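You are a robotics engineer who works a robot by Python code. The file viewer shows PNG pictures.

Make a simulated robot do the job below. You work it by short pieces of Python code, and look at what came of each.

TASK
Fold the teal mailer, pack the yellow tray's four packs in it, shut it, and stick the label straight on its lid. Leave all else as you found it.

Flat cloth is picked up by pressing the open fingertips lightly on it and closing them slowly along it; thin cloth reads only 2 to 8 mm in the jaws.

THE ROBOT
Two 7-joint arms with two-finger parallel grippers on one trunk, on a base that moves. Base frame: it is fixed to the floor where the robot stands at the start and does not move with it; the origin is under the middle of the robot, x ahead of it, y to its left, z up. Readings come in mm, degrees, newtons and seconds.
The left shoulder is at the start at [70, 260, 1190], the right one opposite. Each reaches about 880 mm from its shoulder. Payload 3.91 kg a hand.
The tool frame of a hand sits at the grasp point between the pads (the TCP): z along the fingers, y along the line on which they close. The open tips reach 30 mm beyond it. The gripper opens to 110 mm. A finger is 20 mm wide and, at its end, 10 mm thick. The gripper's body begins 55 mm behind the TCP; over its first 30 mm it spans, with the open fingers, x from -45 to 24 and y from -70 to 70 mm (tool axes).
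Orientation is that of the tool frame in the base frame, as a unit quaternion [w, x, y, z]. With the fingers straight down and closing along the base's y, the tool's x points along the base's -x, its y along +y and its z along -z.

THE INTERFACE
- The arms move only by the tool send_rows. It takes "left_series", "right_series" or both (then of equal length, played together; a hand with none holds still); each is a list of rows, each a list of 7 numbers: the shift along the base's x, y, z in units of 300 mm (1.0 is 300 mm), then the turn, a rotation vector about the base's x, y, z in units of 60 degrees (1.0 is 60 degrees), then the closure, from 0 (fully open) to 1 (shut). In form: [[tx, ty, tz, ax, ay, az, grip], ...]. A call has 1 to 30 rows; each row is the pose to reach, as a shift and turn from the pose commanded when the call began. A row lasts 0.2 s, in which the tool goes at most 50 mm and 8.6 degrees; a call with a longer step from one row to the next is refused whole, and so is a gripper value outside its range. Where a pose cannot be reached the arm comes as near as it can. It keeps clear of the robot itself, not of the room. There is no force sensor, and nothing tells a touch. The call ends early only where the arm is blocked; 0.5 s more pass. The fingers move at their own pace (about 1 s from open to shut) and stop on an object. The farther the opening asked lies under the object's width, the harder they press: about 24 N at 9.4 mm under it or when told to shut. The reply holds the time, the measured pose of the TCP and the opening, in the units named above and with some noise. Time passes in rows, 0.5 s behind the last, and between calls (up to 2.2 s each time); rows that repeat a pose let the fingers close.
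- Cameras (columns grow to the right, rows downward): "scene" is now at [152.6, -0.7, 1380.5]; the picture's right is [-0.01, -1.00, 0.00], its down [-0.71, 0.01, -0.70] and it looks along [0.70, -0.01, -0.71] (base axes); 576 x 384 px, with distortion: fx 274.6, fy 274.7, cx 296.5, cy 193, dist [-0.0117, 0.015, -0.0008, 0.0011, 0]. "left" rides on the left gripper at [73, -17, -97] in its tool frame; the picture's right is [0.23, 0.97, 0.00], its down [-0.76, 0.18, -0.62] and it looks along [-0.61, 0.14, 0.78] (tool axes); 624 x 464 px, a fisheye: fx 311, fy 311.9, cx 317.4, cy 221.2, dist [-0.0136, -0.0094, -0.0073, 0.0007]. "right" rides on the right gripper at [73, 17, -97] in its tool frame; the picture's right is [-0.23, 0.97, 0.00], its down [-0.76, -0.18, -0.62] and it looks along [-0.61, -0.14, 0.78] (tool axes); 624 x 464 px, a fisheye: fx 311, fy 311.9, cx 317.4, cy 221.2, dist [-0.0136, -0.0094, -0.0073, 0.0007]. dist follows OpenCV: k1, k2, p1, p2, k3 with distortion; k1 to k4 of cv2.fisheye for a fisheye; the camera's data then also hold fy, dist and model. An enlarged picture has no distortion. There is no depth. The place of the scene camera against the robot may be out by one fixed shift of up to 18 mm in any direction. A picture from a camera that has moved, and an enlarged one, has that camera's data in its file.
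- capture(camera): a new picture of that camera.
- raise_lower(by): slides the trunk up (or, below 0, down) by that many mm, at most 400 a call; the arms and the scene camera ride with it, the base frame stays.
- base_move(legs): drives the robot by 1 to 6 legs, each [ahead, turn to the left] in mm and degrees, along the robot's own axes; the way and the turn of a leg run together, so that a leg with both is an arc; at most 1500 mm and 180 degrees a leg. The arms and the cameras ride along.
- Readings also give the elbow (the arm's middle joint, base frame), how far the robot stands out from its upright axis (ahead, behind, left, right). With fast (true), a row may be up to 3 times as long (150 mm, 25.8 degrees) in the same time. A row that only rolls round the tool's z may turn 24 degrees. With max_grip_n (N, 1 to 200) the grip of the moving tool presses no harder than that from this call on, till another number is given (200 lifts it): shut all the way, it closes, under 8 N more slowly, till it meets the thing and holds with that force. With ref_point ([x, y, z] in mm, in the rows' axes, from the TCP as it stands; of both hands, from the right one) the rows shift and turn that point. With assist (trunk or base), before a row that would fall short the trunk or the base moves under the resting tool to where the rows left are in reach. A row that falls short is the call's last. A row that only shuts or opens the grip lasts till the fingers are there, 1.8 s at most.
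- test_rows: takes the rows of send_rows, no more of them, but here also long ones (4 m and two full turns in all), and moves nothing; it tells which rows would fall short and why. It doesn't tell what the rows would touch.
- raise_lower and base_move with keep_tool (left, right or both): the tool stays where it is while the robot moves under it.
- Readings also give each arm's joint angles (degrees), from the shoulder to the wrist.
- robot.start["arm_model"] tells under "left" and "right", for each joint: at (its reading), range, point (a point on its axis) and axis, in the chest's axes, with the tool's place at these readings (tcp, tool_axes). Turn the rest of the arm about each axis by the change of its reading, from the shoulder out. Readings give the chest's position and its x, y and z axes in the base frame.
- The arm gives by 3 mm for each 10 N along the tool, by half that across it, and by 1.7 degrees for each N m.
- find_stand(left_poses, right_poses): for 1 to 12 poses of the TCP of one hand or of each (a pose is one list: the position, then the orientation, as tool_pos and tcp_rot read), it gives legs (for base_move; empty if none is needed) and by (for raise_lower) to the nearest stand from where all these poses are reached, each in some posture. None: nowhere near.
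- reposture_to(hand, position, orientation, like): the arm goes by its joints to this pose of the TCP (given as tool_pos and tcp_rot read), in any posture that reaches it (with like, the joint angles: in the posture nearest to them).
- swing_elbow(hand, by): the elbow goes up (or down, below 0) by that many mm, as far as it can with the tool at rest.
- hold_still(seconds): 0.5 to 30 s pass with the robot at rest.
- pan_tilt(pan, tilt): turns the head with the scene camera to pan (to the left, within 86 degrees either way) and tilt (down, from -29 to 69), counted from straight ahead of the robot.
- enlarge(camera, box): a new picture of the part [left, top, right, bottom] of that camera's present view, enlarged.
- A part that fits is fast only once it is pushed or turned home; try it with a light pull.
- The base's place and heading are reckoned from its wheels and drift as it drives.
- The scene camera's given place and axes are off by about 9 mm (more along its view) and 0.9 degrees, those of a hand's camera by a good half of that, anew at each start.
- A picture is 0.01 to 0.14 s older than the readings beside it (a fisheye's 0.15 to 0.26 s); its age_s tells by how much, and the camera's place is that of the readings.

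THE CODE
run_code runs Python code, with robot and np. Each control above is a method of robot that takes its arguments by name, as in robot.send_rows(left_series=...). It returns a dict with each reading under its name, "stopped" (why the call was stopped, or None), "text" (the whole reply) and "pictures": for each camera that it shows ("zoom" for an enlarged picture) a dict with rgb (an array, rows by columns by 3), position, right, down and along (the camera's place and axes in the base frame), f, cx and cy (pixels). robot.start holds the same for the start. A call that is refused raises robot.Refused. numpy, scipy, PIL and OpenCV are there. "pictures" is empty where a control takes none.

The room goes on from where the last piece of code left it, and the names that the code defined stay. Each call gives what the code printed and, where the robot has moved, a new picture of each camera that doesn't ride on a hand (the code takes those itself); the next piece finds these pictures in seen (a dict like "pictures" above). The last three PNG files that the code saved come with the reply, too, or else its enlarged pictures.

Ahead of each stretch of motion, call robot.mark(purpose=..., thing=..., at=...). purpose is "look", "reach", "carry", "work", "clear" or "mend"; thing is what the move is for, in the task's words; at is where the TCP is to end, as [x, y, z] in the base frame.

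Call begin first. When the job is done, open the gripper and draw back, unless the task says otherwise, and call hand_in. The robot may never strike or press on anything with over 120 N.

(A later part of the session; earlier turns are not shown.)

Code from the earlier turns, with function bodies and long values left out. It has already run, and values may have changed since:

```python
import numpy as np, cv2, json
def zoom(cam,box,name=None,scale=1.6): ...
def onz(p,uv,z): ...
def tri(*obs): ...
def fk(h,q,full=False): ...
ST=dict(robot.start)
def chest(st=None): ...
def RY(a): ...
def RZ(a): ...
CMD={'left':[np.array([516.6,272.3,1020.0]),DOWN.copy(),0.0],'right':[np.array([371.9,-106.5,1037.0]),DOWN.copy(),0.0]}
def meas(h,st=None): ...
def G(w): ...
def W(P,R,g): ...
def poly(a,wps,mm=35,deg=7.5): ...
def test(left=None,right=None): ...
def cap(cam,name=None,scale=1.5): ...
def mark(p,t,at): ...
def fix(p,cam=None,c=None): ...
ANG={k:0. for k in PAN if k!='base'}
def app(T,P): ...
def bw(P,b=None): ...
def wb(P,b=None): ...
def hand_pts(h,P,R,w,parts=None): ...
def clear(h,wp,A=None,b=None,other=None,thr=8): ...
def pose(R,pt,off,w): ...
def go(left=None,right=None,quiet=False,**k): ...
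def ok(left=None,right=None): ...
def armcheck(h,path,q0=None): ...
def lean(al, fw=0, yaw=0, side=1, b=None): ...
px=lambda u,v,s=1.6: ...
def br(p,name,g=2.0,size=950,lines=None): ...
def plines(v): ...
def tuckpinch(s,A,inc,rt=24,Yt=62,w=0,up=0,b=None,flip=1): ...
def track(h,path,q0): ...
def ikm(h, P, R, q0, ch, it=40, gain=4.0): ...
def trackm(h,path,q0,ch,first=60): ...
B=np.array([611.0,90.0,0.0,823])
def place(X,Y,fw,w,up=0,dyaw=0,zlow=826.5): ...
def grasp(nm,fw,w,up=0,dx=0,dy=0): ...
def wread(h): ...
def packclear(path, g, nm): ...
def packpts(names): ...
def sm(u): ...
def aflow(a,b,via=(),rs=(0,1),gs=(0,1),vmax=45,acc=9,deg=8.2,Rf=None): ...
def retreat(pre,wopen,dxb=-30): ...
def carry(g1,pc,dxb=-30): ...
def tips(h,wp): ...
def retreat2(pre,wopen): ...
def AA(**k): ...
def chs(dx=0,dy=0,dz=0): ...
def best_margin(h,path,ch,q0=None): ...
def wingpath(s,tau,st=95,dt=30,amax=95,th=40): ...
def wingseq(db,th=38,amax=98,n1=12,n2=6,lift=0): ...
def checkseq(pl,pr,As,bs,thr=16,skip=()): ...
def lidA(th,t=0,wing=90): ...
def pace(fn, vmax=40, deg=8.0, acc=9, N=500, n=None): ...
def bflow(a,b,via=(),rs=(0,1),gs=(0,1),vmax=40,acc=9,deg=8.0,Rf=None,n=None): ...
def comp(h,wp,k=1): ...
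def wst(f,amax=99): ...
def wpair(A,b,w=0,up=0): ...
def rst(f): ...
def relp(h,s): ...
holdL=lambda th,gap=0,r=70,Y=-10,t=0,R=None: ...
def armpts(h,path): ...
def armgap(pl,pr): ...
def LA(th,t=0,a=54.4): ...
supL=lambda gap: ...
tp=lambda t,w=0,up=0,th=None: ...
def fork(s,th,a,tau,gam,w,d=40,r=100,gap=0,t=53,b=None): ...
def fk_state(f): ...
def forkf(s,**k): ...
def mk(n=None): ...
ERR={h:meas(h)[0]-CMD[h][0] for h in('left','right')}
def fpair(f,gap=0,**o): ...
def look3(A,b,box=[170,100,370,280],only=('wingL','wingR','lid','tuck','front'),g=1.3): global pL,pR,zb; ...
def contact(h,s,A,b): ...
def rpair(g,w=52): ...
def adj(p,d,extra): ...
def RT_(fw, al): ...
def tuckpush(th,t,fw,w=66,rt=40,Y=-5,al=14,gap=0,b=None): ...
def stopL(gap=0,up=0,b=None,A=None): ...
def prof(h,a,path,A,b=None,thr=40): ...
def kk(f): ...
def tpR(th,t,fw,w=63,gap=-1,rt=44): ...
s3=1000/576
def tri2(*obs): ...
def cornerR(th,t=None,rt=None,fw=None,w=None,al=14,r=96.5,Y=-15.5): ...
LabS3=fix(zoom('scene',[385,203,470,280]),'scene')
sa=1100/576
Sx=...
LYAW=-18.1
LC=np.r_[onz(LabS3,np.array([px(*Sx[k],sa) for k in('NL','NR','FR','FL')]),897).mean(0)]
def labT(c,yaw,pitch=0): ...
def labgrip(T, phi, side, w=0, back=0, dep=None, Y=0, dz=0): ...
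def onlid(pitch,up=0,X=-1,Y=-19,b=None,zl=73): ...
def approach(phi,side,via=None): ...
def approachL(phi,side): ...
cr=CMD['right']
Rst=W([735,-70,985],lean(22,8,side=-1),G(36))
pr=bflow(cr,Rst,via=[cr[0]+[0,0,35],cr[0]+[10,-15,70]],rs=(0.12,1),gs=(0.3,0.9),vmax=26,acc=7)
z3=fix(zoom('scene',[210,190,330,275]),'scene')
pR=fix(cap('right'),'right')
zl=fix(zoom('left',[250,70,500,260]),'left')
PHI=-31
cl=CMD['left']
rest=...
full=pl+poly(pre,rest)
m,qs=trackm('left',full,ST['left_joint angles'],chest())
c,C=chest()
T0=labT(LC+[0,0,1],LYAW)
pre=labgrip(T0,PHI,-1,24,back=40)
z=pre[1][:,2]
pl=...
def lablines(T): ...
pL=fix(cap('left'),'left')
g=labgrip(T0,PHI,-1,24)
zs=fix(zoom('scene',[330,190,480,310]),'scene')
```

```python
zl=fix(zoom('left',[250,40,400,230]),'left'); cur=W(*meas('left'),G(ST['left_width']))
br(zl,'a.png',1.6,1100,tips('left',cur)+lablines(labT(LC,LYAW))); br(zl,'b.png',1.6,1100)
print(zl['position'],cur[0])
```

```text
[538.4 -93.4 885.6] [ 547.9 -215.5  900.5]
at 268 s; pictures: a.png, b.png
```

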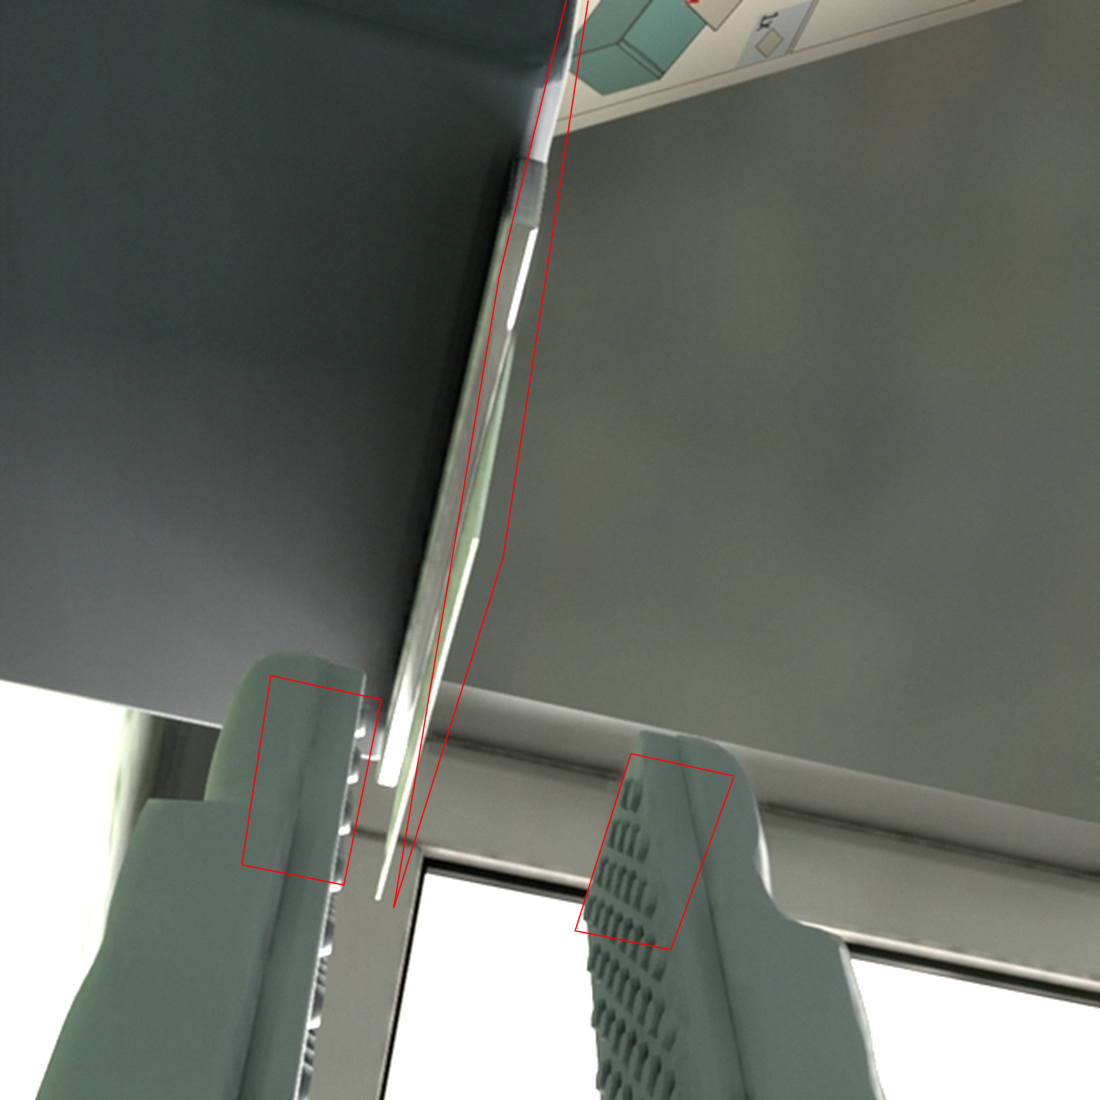

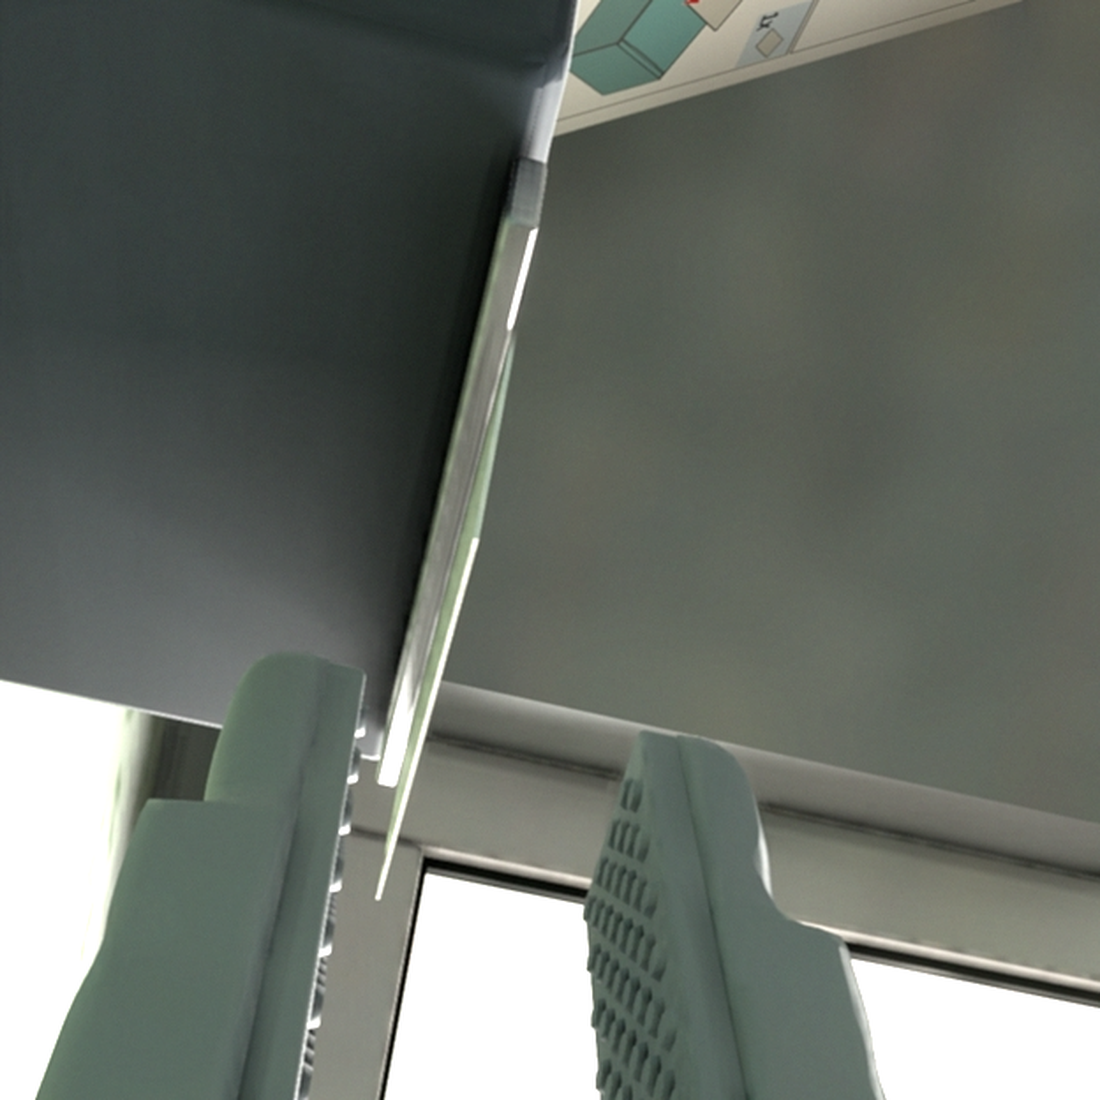

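```python
sl=1100/624
nl=tri((LabS3,px(*Sx['NL'],sa)),(zl,px(476,539,sl))); nr=tri((LabS3,px(*Sx['NR'],sa)),(zl,px(378,898,sl))); print(nl,nr)
zlab=(nl[0][2]+nr[0][2])/2+0.3
LC=onz(LabS3,np.array([px(*Sx[k],sa) for k in('NL','NR','FR','FL')]),zlab).mean(0); print(LC)
T0=labT(LC,LYAW); ERR['left']=meas('left')[0]-CMD['left'][0]
g=comp('left',labgrip(T0,PHI,-1,16)); 
pl=bflow(CMD['left'],g,via=[W(g[0]-g[1][:,2]*25,g[1],0)[0]],gs=(0.4,1),vmax=16,n=5)+[W(g[0],g[1],1)]
mark('reach','label',g[0])
go(pl,None)
zl=fix(zoom('left',[230,60,400,260]),'left'); br(zl,'a.png',1.6,800)
zs=fix(zoom('scene',[370,200,480,295]),'scene'); br(zs,'b.png',1.1,1000,lablines(T0))
```

```text
(array([ 590.9, -232. ,  894.4]), [0.1, 0.1]) (array([ 566.9, -304. ,  894.9]), [0.2, 0.2])
[ 633.2 -285.6  894.9]
left P [ 574.1 -249.9  895.8] err [4.4 2.2 3.4] rot err [ 0.   0.2 -0.9] w 0.2 q [23, -7, -78, 91, 27, -21, -77]
right P [733.4 -69.6 985.9] err [-1.6  0.4  0.9] rot err [-0.1 -0.1 -0.4] w 36.5 q [114, 16, -126, 94, -35, 17, -7]
chest [144.7, 1.1, 1189.1] t 269.6
at 270 s; pictures: scene, a.png, b.png
```

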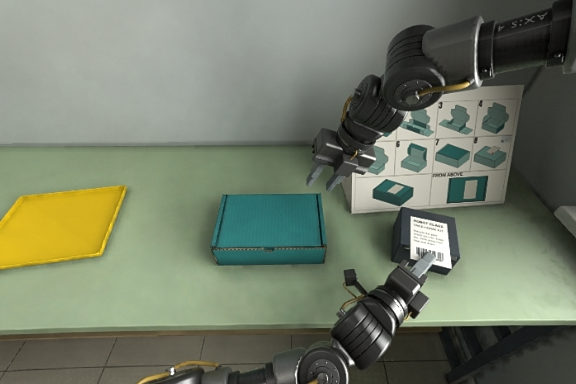

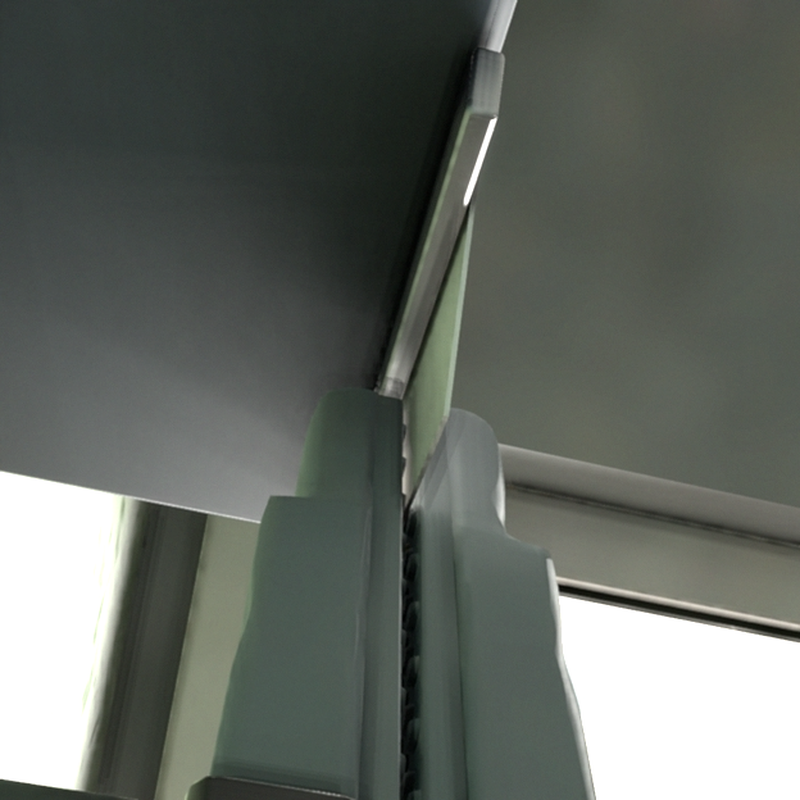

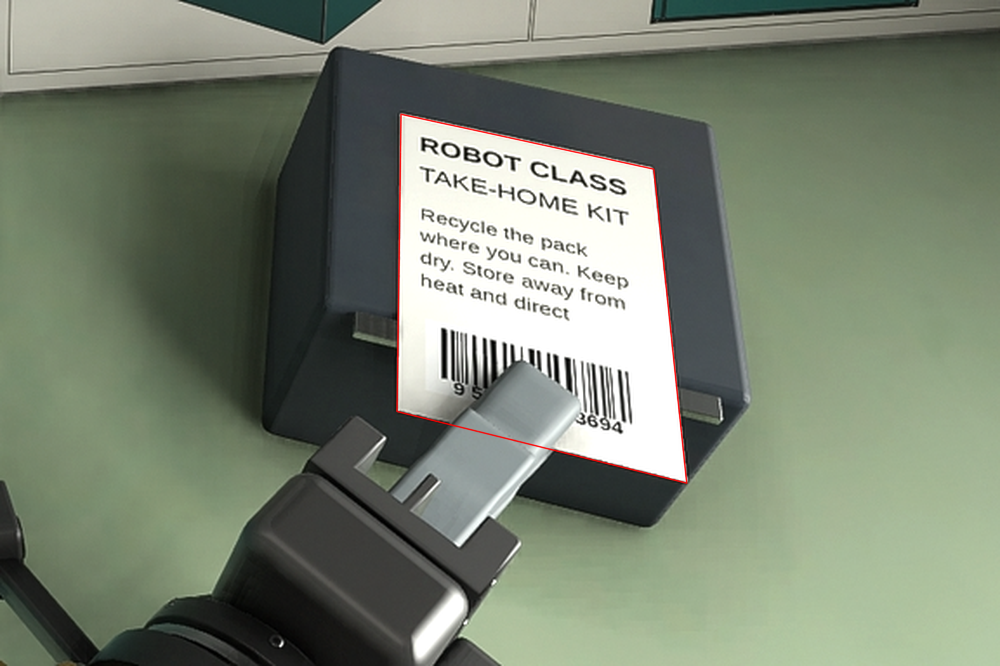

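```python
P,R=meas('left'); Th=np.eye(4); Th[:3,:3]=R; Th[:3,3]=P; REL=np.linalg.inv(Th)@T0
cl=CMD['left']; ax=T0[:3,0]
e=W(cl[0]-ax*22+[0,8,32],cl[1],1)
pl=bflow(cl,e,via=[cl[0]-ax*8+[0,0,9]],vmax=12,acc=4)
print(len(pl)); assert ok(pl,None)
mark('carry','label',e[0])
go(pl,None)
def labnow():
    P,R=meas('left'); T=np.eye(4); T[:3,:3]=R; T[:3,3]=P; return T@REL
pL=fix(cap('left'),'left'); br(pL,'a.png',1.4,900,lablines(labnow()))
zs=fix(zoom('scene',[360,195,480,305]),'scene'); br(zs,'b.png',1.1,1000,lablines(labnow()))
pR=fix(cap('right'),'right'); br(pR,'c.png',1.0,700)
```

```text
5
every row is in reach
left P [ 552.5 -235.9  926.3] err [3.8 1.3 1.9] rot err [ 0.2  0.2 -1. ] w 0.2 q [23, -6, -80, 100, 31, -28, -81]
right P [733.6 -69.7 985.8] err [-1.4  0.3  0.8] rot err [-0.1 -0.1 -0.4] w 36.5 q [114, 16, -126, 94, -35, 17, -7]
chest [144.3, 1.5, 1188.3] t 271.1
at 271 s; pictures: scene, a.png, b.png, c.png
```

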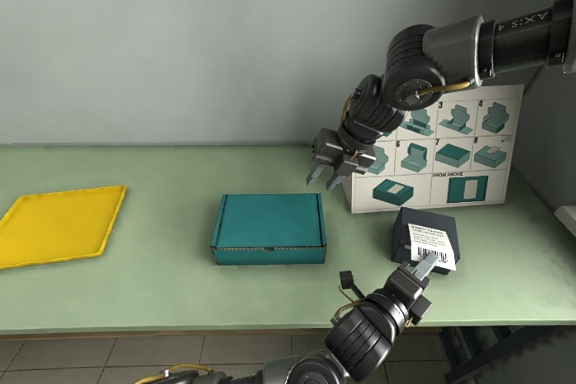

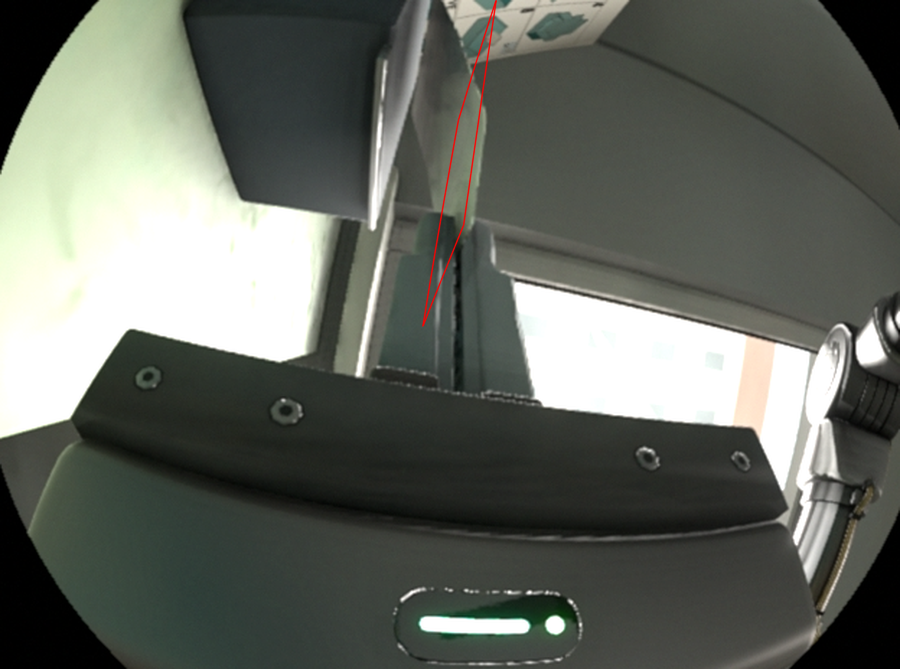

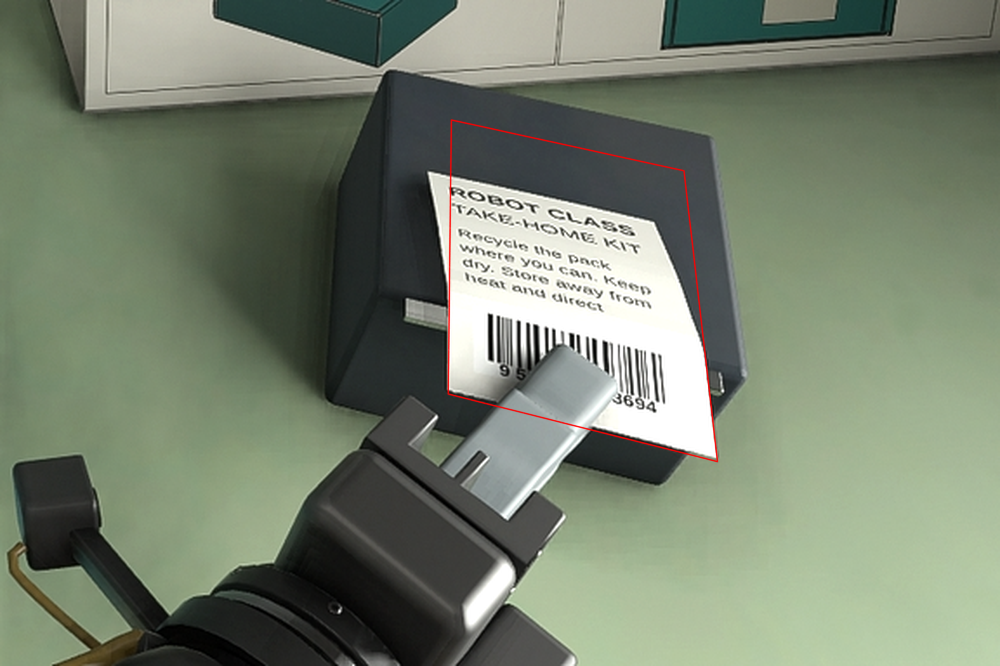

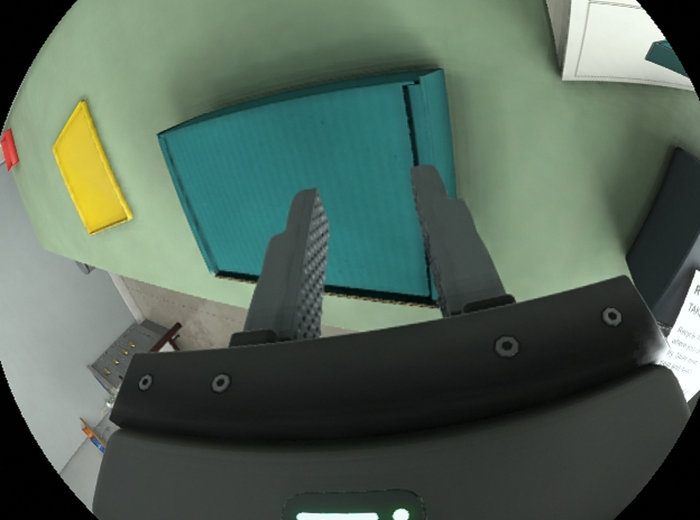

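```python
def handfor(T): 
    H=T@np.linalg.inv(REL); return W(H[:3,3],H[:3,:3],1)
def nearT(X,h,pitch=0,Y=-19.7,dyaw=0,b=None):
    # the label's near edge at X, h above the table
    b=B if b is None else b; R=RZ(b[2]+dyaw)@RY(pitch); return labT(bw([X,Y,h],b)+R@np.array([57,0,0]),b[2]+dyaw,pitch)
ERR['left']=np.array([3.5,1.5,2.0]); cl=CMD['left']; cr=CMD['right']
hov=comp('left',handfor(nearT(-56,73+72,0)))
pl=bflow(cl,hov,via=[cl[0]+[5,5,45],np.array([590,-120,985]),hov[0]+[-15,-30,10]],rs=(0.1,0.9),vmax=32,acc=7)
Rhv=W([748,5,1045],lean(12,12,side=-1),G(36)); pr=bflow(cr,Rhv,via=[cr[0]+[15,5,50]],vmax=22,acc=8); print(len(pl),len(pr))
pr+=[pr[-1]]*(len(pl)-len(pr))
def labpts(wp):
    T=np.eye(4); T[:3,:3]=wp[1]; T[:3,3]=wp[0]; T=T@REL; o=[]
    for dr in(0,30,60,90):
        for s in(0,38,76): 
            for y in(-38,0,38): o.append((-19+s*np.cos(np.radians(dr)),y,-s*np.sin(np.radians(dr))))
    return app(T,np.array(o))
print([round(float(np.linalg.norm(labpts(a)[:,None]-np.concatenate(list(hand_pts('right',b[0],b[1],36).values()))[None],axis=2).min())) for a,b in zip(pl,pr)])
print([round(a[0][2]) for a in pl]); checkseq(pl,pr,ANG,B,30); print(armgap(pl,pr))
test(pl,pr); m,qs=trackm('left',pl,ST['left_joint angles'],chest()); print(m.round())
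```

```text
13 7
[138, 137, 136, 130, 124, 107, 79, 49, 38, 38, 44, 45, 48]
[932, 944, 955, 964, 969, 973, 974, 974, 973, 971, 968, 966, 964]
left {'body/front': (21.5, 12), 'tip-/stand': (27.5, 0), 'body/lid': (29.9, 12), 'body/tuck': (29.9, 12)}
right {}
[282, 282, 282, 278, 273, 266, 259, 253, 252, 253, 256, 259, 261]
every row is in reach
[17. 18. 20. 23. 26. 25. 22. 20. 18. 16. 16. 16. 16.]
at 271 s; pictures: scene
```

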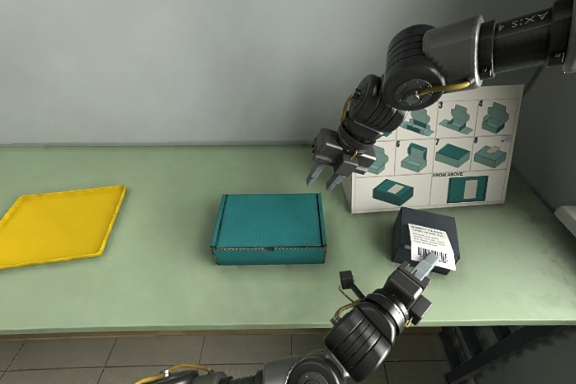

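```python
hov=comp('left',handfor(nearT(-56,73+82,0)))
pl=bflow(cl,hov,via=[cl[0]+[5,5,50],np.array([590,-120,992]),hov[0]+[-15,-30,8]],rs=(0.1,0.9),vmax=32,acc=7)
pr=bflow(cr,Rhv,via=[cr[0]+[15,5,50]],vmax=22,acc=8); pr+=[pr[-1]]*(len(pl)-len(pr))
assert ok(pl,pr)
mark('carry','label',hov[0])
go(pl,pr)
pL=fix(cap('left'),'left'); br(pL,'a.png',1.4,900,lablines(labnow()))
zs=fix(zoom('scene',[205,175,335,285]),'scene'); br(zs,'b.png',1.1,1000,lablines(labnow()))
pR=fix(cap('right'),'right'); br(pR,'c.png',1.0,900,lablines(labnow()))
```

```text
every row is in reach
left P [639.1  46.4 975.5] err [5.1 3.6 1.6] rot err [ 0.2  0.1 -1.5] w 0.2 q [25, 28, -66, 129, 34, -38, -74]
right P [ 748.2    6.7 1047. ] err [0.2 1.7 2. ] rot err [ 0.4  0.  -0.2] w 36.5 q [121, 0, -124, 83, -46, 23, -2]
chest [144.4, 1.9, 1188.6] t 274.2
at 274 s; pictures: scene, a.png, b.png, c.png
```

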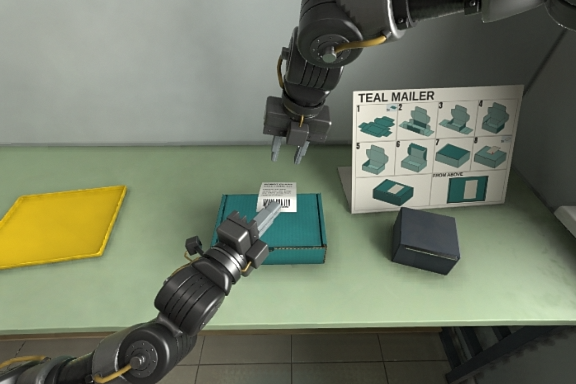

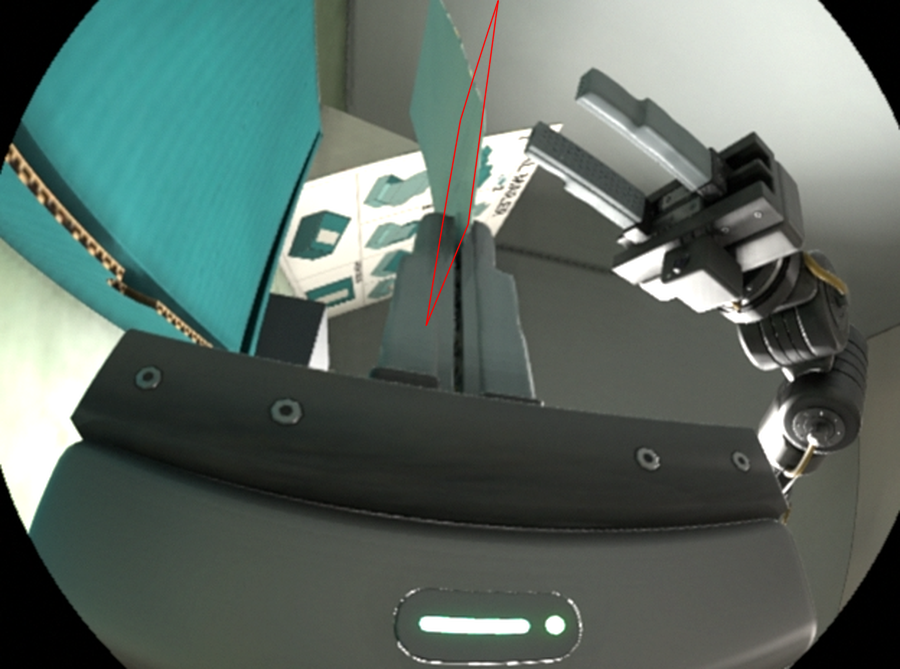

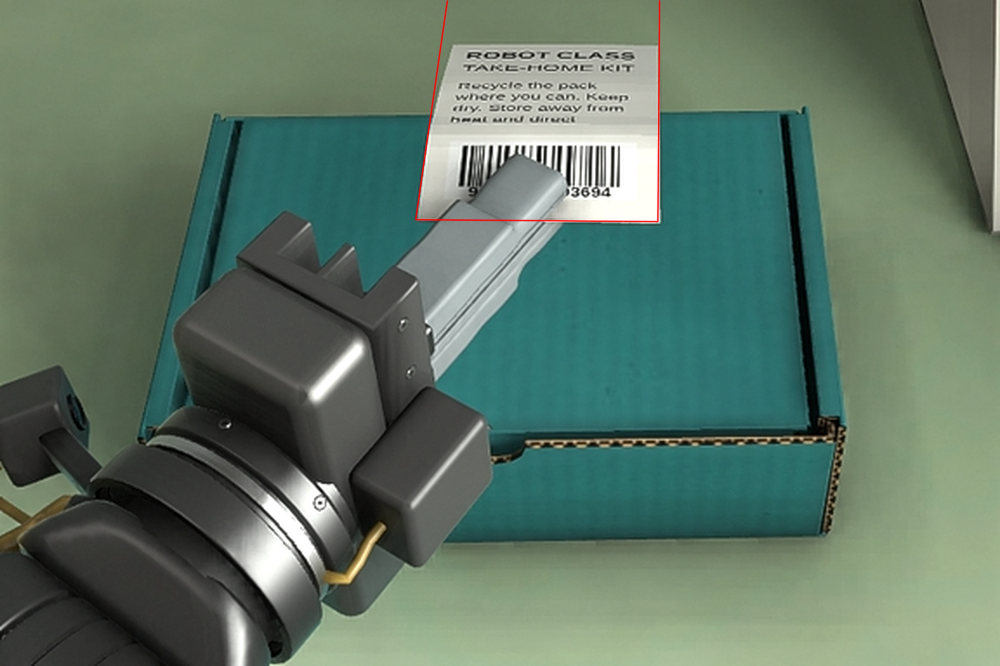

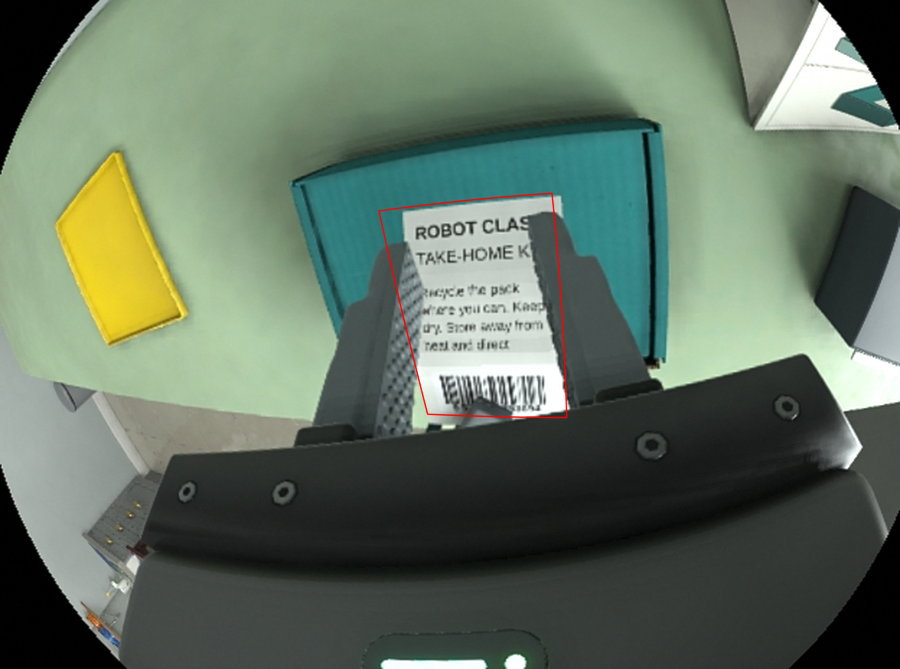

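```python
z6=fix(zoom('scene',[250,176,305,216]),'scene'); br(z6,'a.png',1.0,1152)
z7=fix(zoom('right',[190,70,480,300]),'right'); br(z7,'b.png',1.0,1100)
z8=fix(zoom('scene',[205,185,335,270]),'scene'); br(z8,'c.png',1.4,1152)
```

```text
at 274 s; pictures: a.png, b.png, c.png
```

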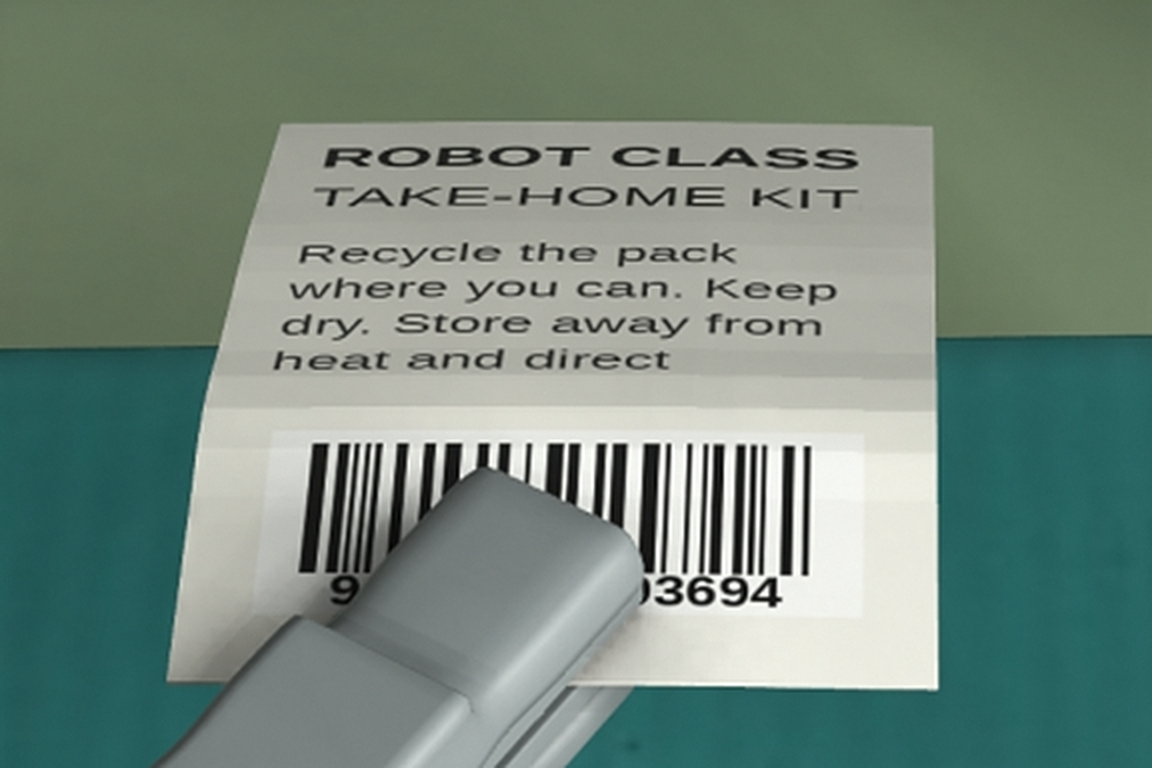

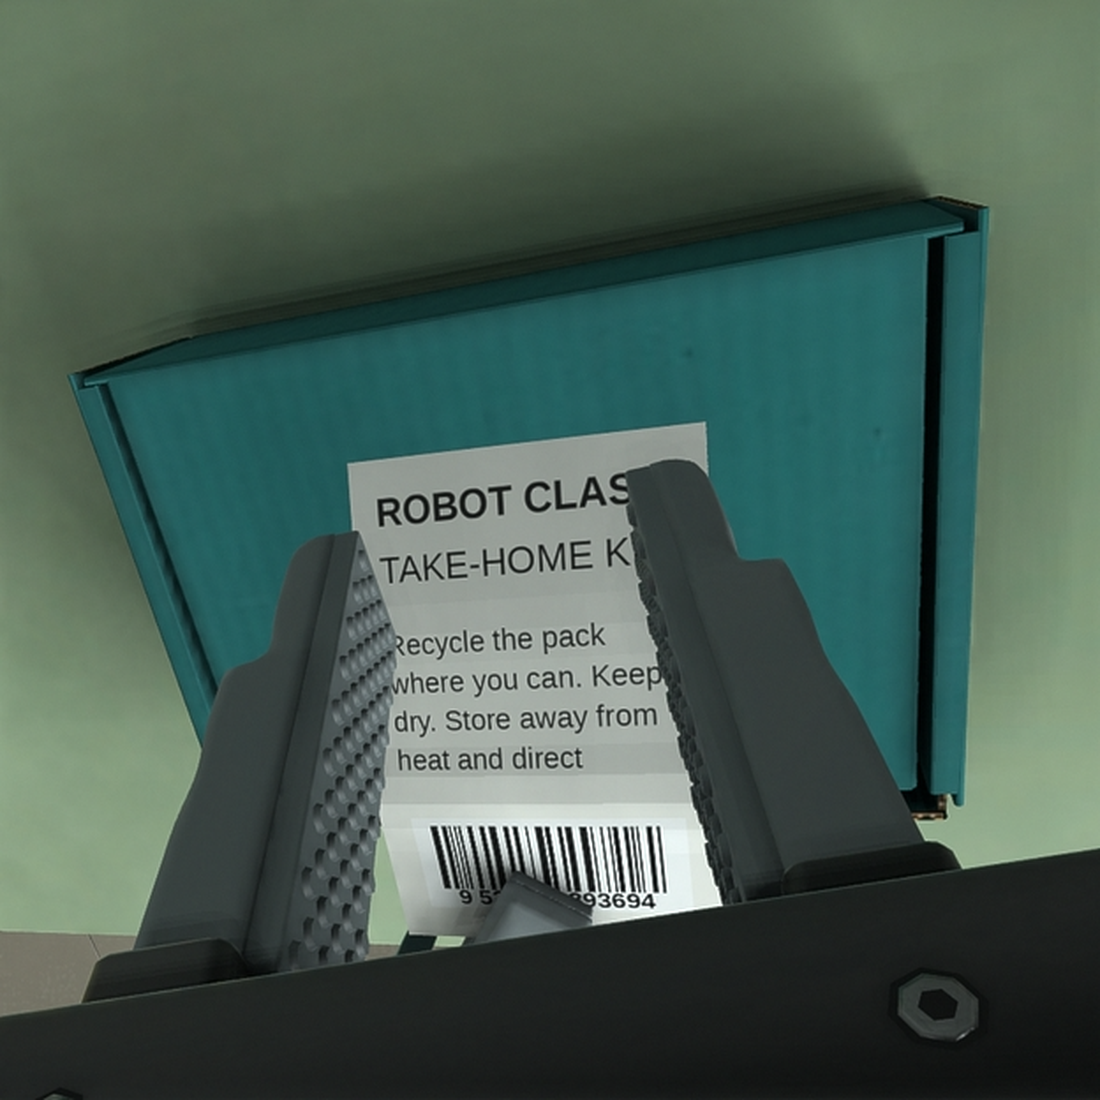

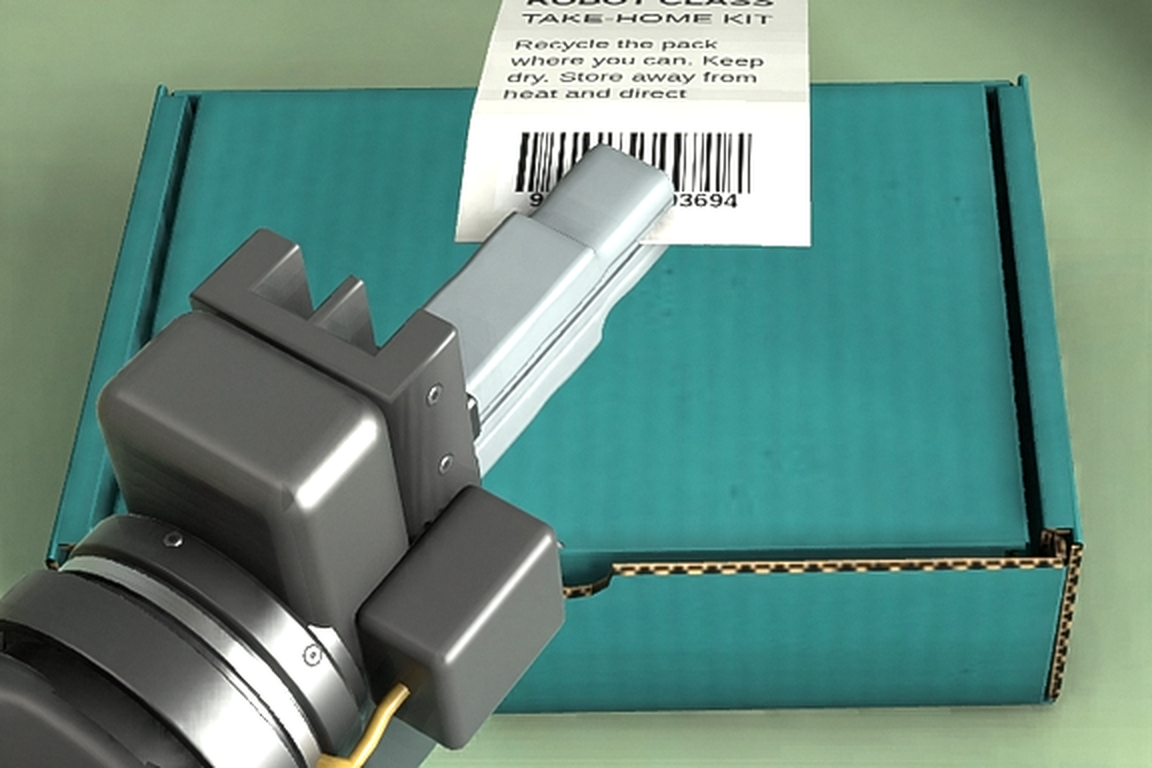

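```python
s7=1100/624
FLp=tri((z6,px(282,123,2)),(z7,px(348,463,s7))); FRp=tri((z6,px(932,126,2)),(z7,px(706,422,s7))); NLp=tri((z6,px(167,680,2)),(z7,px(410,934,s7)))
print(FLp,FRp,NLp)
Tn=labnow(); zn=app(Tn,np.array([(-57,38,0),(-57,-38,0.)])); print('model near',zn.round(1),'yaw',np.degrees(np.arctan2(Tn[1,0],Tn[0,0])))
N=onz(z6,np.array([px(167,680,2),px(938,690,2)]),zn[:,2].mean()); zf=(FLp[0][2]+FRp[0][2])/2; F=onz(z6,np.array([px(282,123,2),px(932,126,2)]),zf)
yawof=lambda a,b: np.degrees(np.arctan2(*(b-a)[[1,0]]))
print('near',wb(N).round(1),yawof(N[1],N[0])-90,'far',wb(F).round(1),yawof(F[1],F[0])-90,'sides',yawof(N[0],F[0]),yawof(N[1],F[1]))
# lid
hl=tri((z8,px(203,92,2)),(z7,px(106,382,s7))); hr=tri((z8,px(985,87,2)),(z7,px(927,239,s7))); fr=tri((z8,px(1028,543,2)),(z7,px(916,790,s7))); print(hl,hr,fr)
Hh=onz(z8,np.array([px(175,91,2),px(1008,82,2)]),894); print('hinge',wb(Hh).round(1),yawof(Hh[1],Hh[0])-90)
Sr=onz(z8,np.array([px(1028,543,2),px(985,87,2)]),892.5); print('right edge',wb(Sr).round(1),yawof(*Sr))
Lf=onz(z3,np.array([px(86,442,s3),px(899,431,s3),px(862,30,s3),px(167,39,s3)]),892.5); print(wb(Lf).round(1),yawof(Lf[1],Lf[0])-90,yawof(Lf[0],Lf[3]),yawof(Lf[1],Lf[2]),B)
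```

```text
(array([756.1,  65.4, 950.6]), [0.6, 0.6]) (array([754.9, -11.1, 950.3]), [1.3, 1.3]) (array([645.8,  66.6, 978.6]), [0.6, 0.6])
model near [[649.9  68.6 974.7]
 [648.1  -7.4 974.4]] yaw -1.3665301674426853
near [[-54.2  19.5 154.6]
 [-56.9 -56.7 154.6]] -1.9513601109627672 far [[ 52.8  17.3 130.5]
 [ 51.  -58.3 130.5]] -1.3156689395327419 sides -1.0597013210286117 -0.7841156660327583
(array([775.7, 156.3, 895. ]), [1.2, 1.2]) (array([775.7, -59.4, 892.4]), [0.3, 0.3]) (array([627.7, -59.4, 890.5]), [0.5, 0.5])
hinge [[  72.6  114.6   74. ]
 [  72.  -114.    74. ]] -0.07050463367608018
right edge [[ -77.7 -107.    72.5]
 [  71.6 -107.7   72.5]] -0.19154035717350276
[[ -76.   105.6   72.5]
 [ -76.7 -107.2   72.5]
 [  71.9 -108.1   72.5]
 [  71.9  107.6   72.5]] -0.0975595150505768 0.861712373058807 -0.2849769613360279 [703.8  48.5   0.1 823. ]
at 274 s; pictures: none, as the robot has not moved
```

```python
def seterr(h):
    P,R=meas(h); ERR[h]=P-CMD[h][0]; RERR[h]=R@CMD[h][1].T
RERR={}; seterr('left'); seterr('right')
def comp2(h,wp): return W(wp[0]-ERR[h],RERR[h].T@wp[1],wp[2])
lidz=lambda X: 74+(X-72.2)*3.3/148.7
def pressR(X,up,Y=-20,w=36,fw=4):
    R=lean(0,fw); return pose(R,bw([X,Y,lidz(X)+0.3+10*np.sin(np.radians(fw))+up]),(0,0,30),w)
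cl=CMD['left']; cr=CMD['right']
e=comp2('left',handfor(nearT(-54,73.6+24+6,0,Y=-20)))
pl=bflow(cl,e,vmax=16,acc=5); eR=comp2('right',pressR(40,62)); pr=bflow(cr,eR,vmax=20,n=len(pl))
print(len(pl)); checkseq(pl,pr,ANG,B,20); print(armgap(pl,pr))
fin=comp2('left',handfor(nearT(-58,lidz(-58)+17,11,Y=-20)))
print(clear('left',handfor(nearT(-58,lidz(-58)+17,11,Y=-20)),ANG,None,pressR(40,0),15))
test(pl+[fin],pr+[comp2('right',pressR(40,-2))])
assert ok(pl,pr)
mark('carry','label',e[0])
go(pl,pr)
z6=fix(zoom('scene',[215,180,335,260]),'scene'); br(z6,'a.png',1.0,1152,lablines(labnow()))
z7=fix(zoom('right',[170,60,500,320]),'right'); br(z7,'b.png',1.0,1100)
zl=fix(zoom('left',[120,0,420,260]),'left'); br(zl,'c.png',1.2,900)
```

```text
5
left {'cam/front': (4.6, 3), 'cam/feL': (4.9, 3), 'cam/outL': (10.1, 3), 'cam/topL': (14.1, 3), 'cam/lid': (15.2, 4), 'fin-/front': (15.3, 4), 'cam/inL': (15.4, 3), 'cam/tuck': (17.6, 4), 'fin-/lid': (18.4, 4), 'fin-/tuck': (18.6, 4), 'body/front': (19.9, 1)}
right {}
[253, 249, 246, 243, 241]
{'tip-/front': 11.4, 'fin-/front': 6.0, 'cam/front': 6.1, 'tip+/lid': 14.2, 'tip-/lid': 4.7, 'fin-/lid': 6.1, 'tip-/tuck': 11.7, 'fin-/tuck': 7.7, 'cam/feL': 6.6, 'cam/outL': 9.9, 'cam/topL': 13.6}
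every row is in reach
every row is in reach
left P [637.6  41.9 925.4] err [3.2 1.6 2.6] rot err [ 0.1  0.1 -1. ] w 0.2 q [20, 26, -67, 122, 36, -29, -76]
right P [740.1  28.7 984.5] err [-1.4  1.8  0.3] rot err [-0.3 -0.1 -0. ] w 36.5 q [113, -14, -128, 66, -58, 34, -8]
chest [145.5, 1.6, 1188.7] t 275.6
at 276 s; pictures: scene, a.png, b.png, c.png
```

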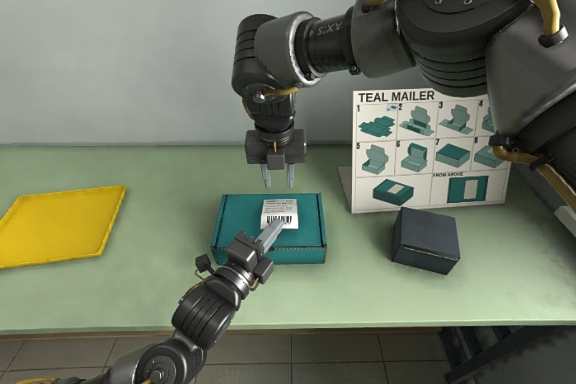

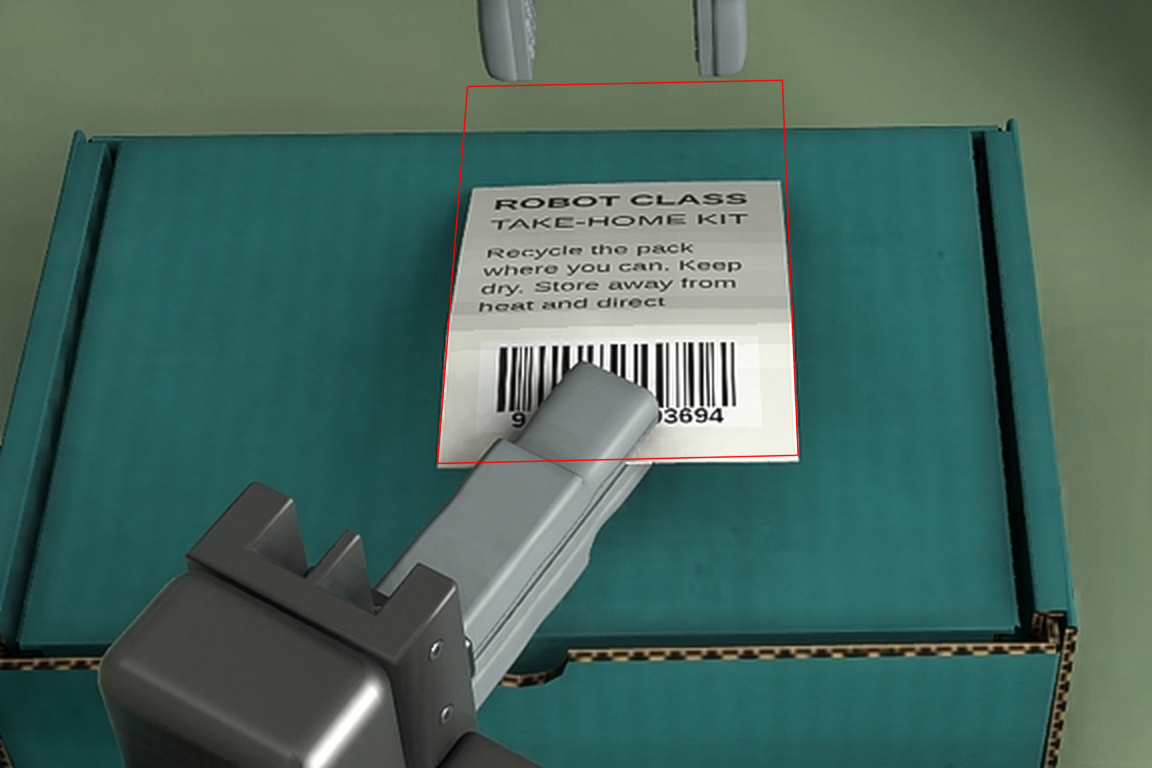

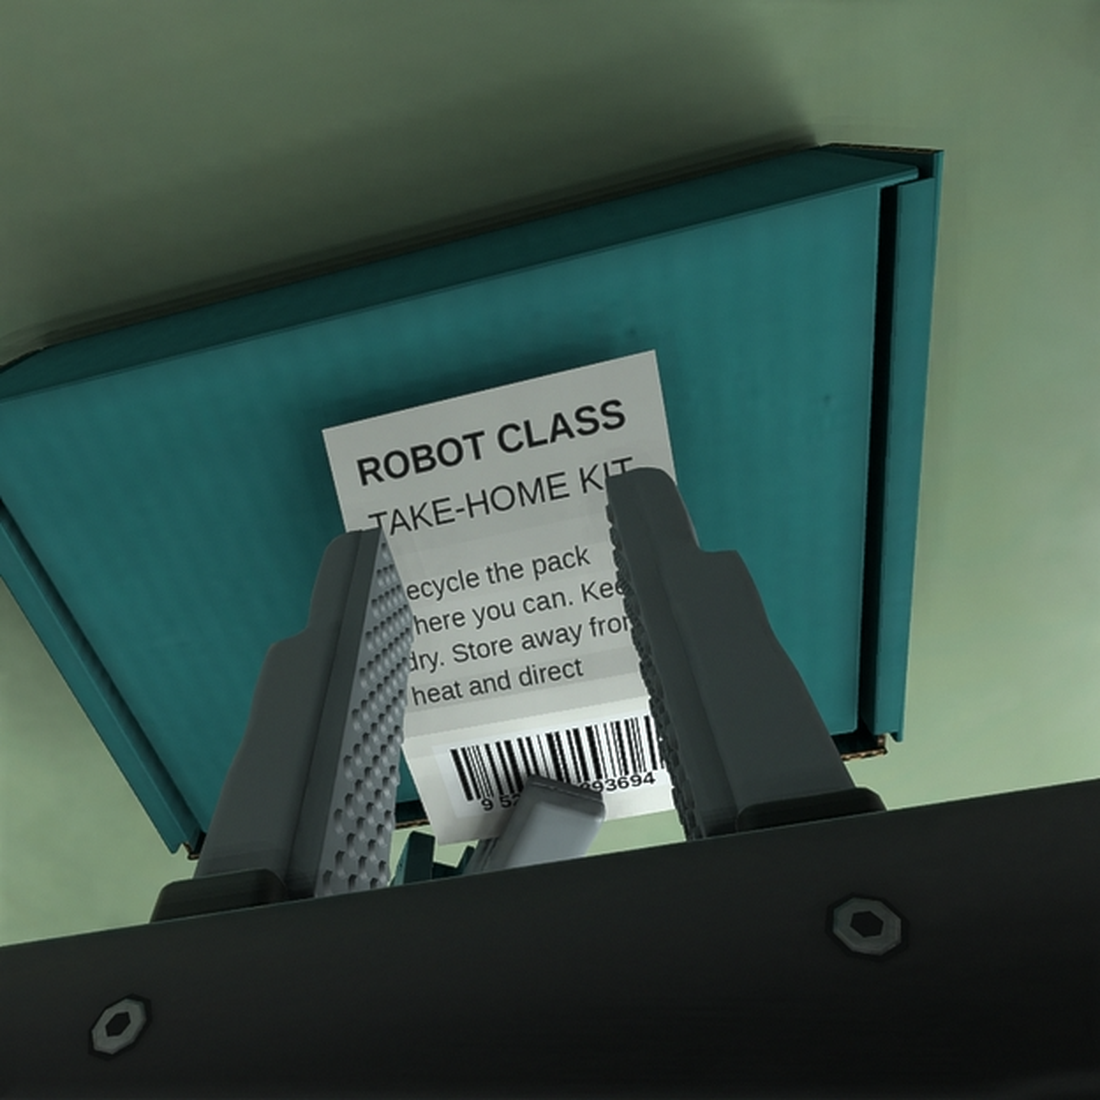

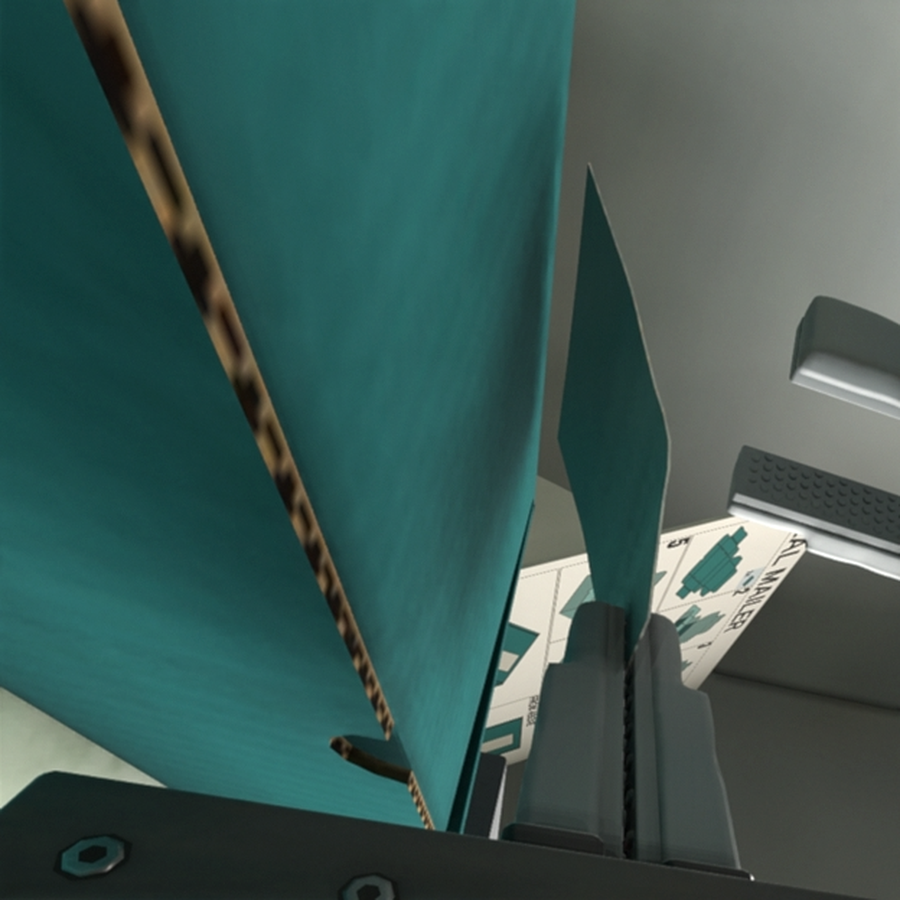

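```python
s9=900/624
FLp=tri((z6,px(473,187,2)),(z7,px(322,430,s7)),(zl,px(589,164,s9))); FRp=tri((z6,px(780,181,2)),(z7,px(654,350,s7)),(zl,px(559,440,s9))); NLp=tri((z6,px(437,468,2)),(z7,px(439,845,s7)))
for k,v in(('FL',FLp),('FR',FRp),('NL',NLp)): print(k,wb(v[0]).round(1),v[1])
Tn=labnow(); zn=app(Tn,np.array([(-57,38,0),(-57,-38,0.)])); print('model near',wb(zn).round(1),'yaw',np.degrees(np.arctan2(Tn[1,0],Tn[0,0])))
N=onz(z6,np.array([px(437,468,2),px(799,461,2)]),zn[:,2].mean()); zf=(FLp[0][2]+FRp[0][2])/2; F=onz(z6,np.array([px(473,187,2),px(780,181,2)]),zf)
print('near',wb(N).round(1),yawof(N[1],N[0])-90,'far',wb(F).round(1),yawof(F[1],F[0])-90,'sides',yawof(N[0],F[0]),yawof(N[1],F[1]))
Lf=onz(z6,np.array([px(20,642,2),px(1017,625,2),px(970,133,2),px(122,141,2)]),892.5); print(wb(Lf).round(1),yawof(Lf[1],Lf[0])-90,yawof(Lf[0],Lf[3]),yawof(Lf[1],Lf[2]))
Hh=onz(z6,np.array([px(92,136,2),px(998,126,2)]),894); print('hinge',wb(Hh).round(1),yawof(Hh[1],Hh[0])-90)
F2=onz(z7,np.array([px(322,430,s7),px(654,350,s7)]),zf); H2=onz(z7,np.array([px(10,399,s7),px(880,187,s7)]),894); print('right cam: far',wb(F2).round(1),yawof(F2[1],F2[0])-90,'hinge',wb(H2).round(1),yawof(H2[1],H2[0])-90)
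```

```text
FL [51.4 18.6 77.3] [1.6, 0.3, 1.4]
FR [ 51.9 -57.9  78.1] [1.4, 0.4, 1.7]
NL [-58.5  16.8 106.3] [1.1, 1.1]
model near [[-56.1  16.  104.5]
 [-55.5 -60.  104.7]] yaw 0.5544401247915204
near [[-57.5  15.9 104.6]
 [-57.  -60.2 104.6]] 0.4077915843996749 far [[ 49.8  17.1  77.7]
 [ 50.5 -58.5  77.7]] 0.6079236589919361 sides 0.738139204692569 1.0057663466052031
[[ -77.5  106.    72.5]
 [ -77.2 -106.7   72.5]
 [  71.5 -107.3   72.5]
 [  72.5  107.7   72.5]] 0.1582835497685977 0.7371523429314226 -0.13159036778424962
hinge [[  72.9  115.    74. ]
 [  72.4 -114.4   74. ]] -0.040639812932639074
right cam: far [[ 51.4  18.8  77.7]
 [ 51.7 -58.4  77.7]] 0.33252325184737686 hinge [[  73.8   88.4   74. ]
 [  72.  -106.9   74. ]] -0.4572922677364204
at 276 s; pictures: none, as the robot has not moved
```

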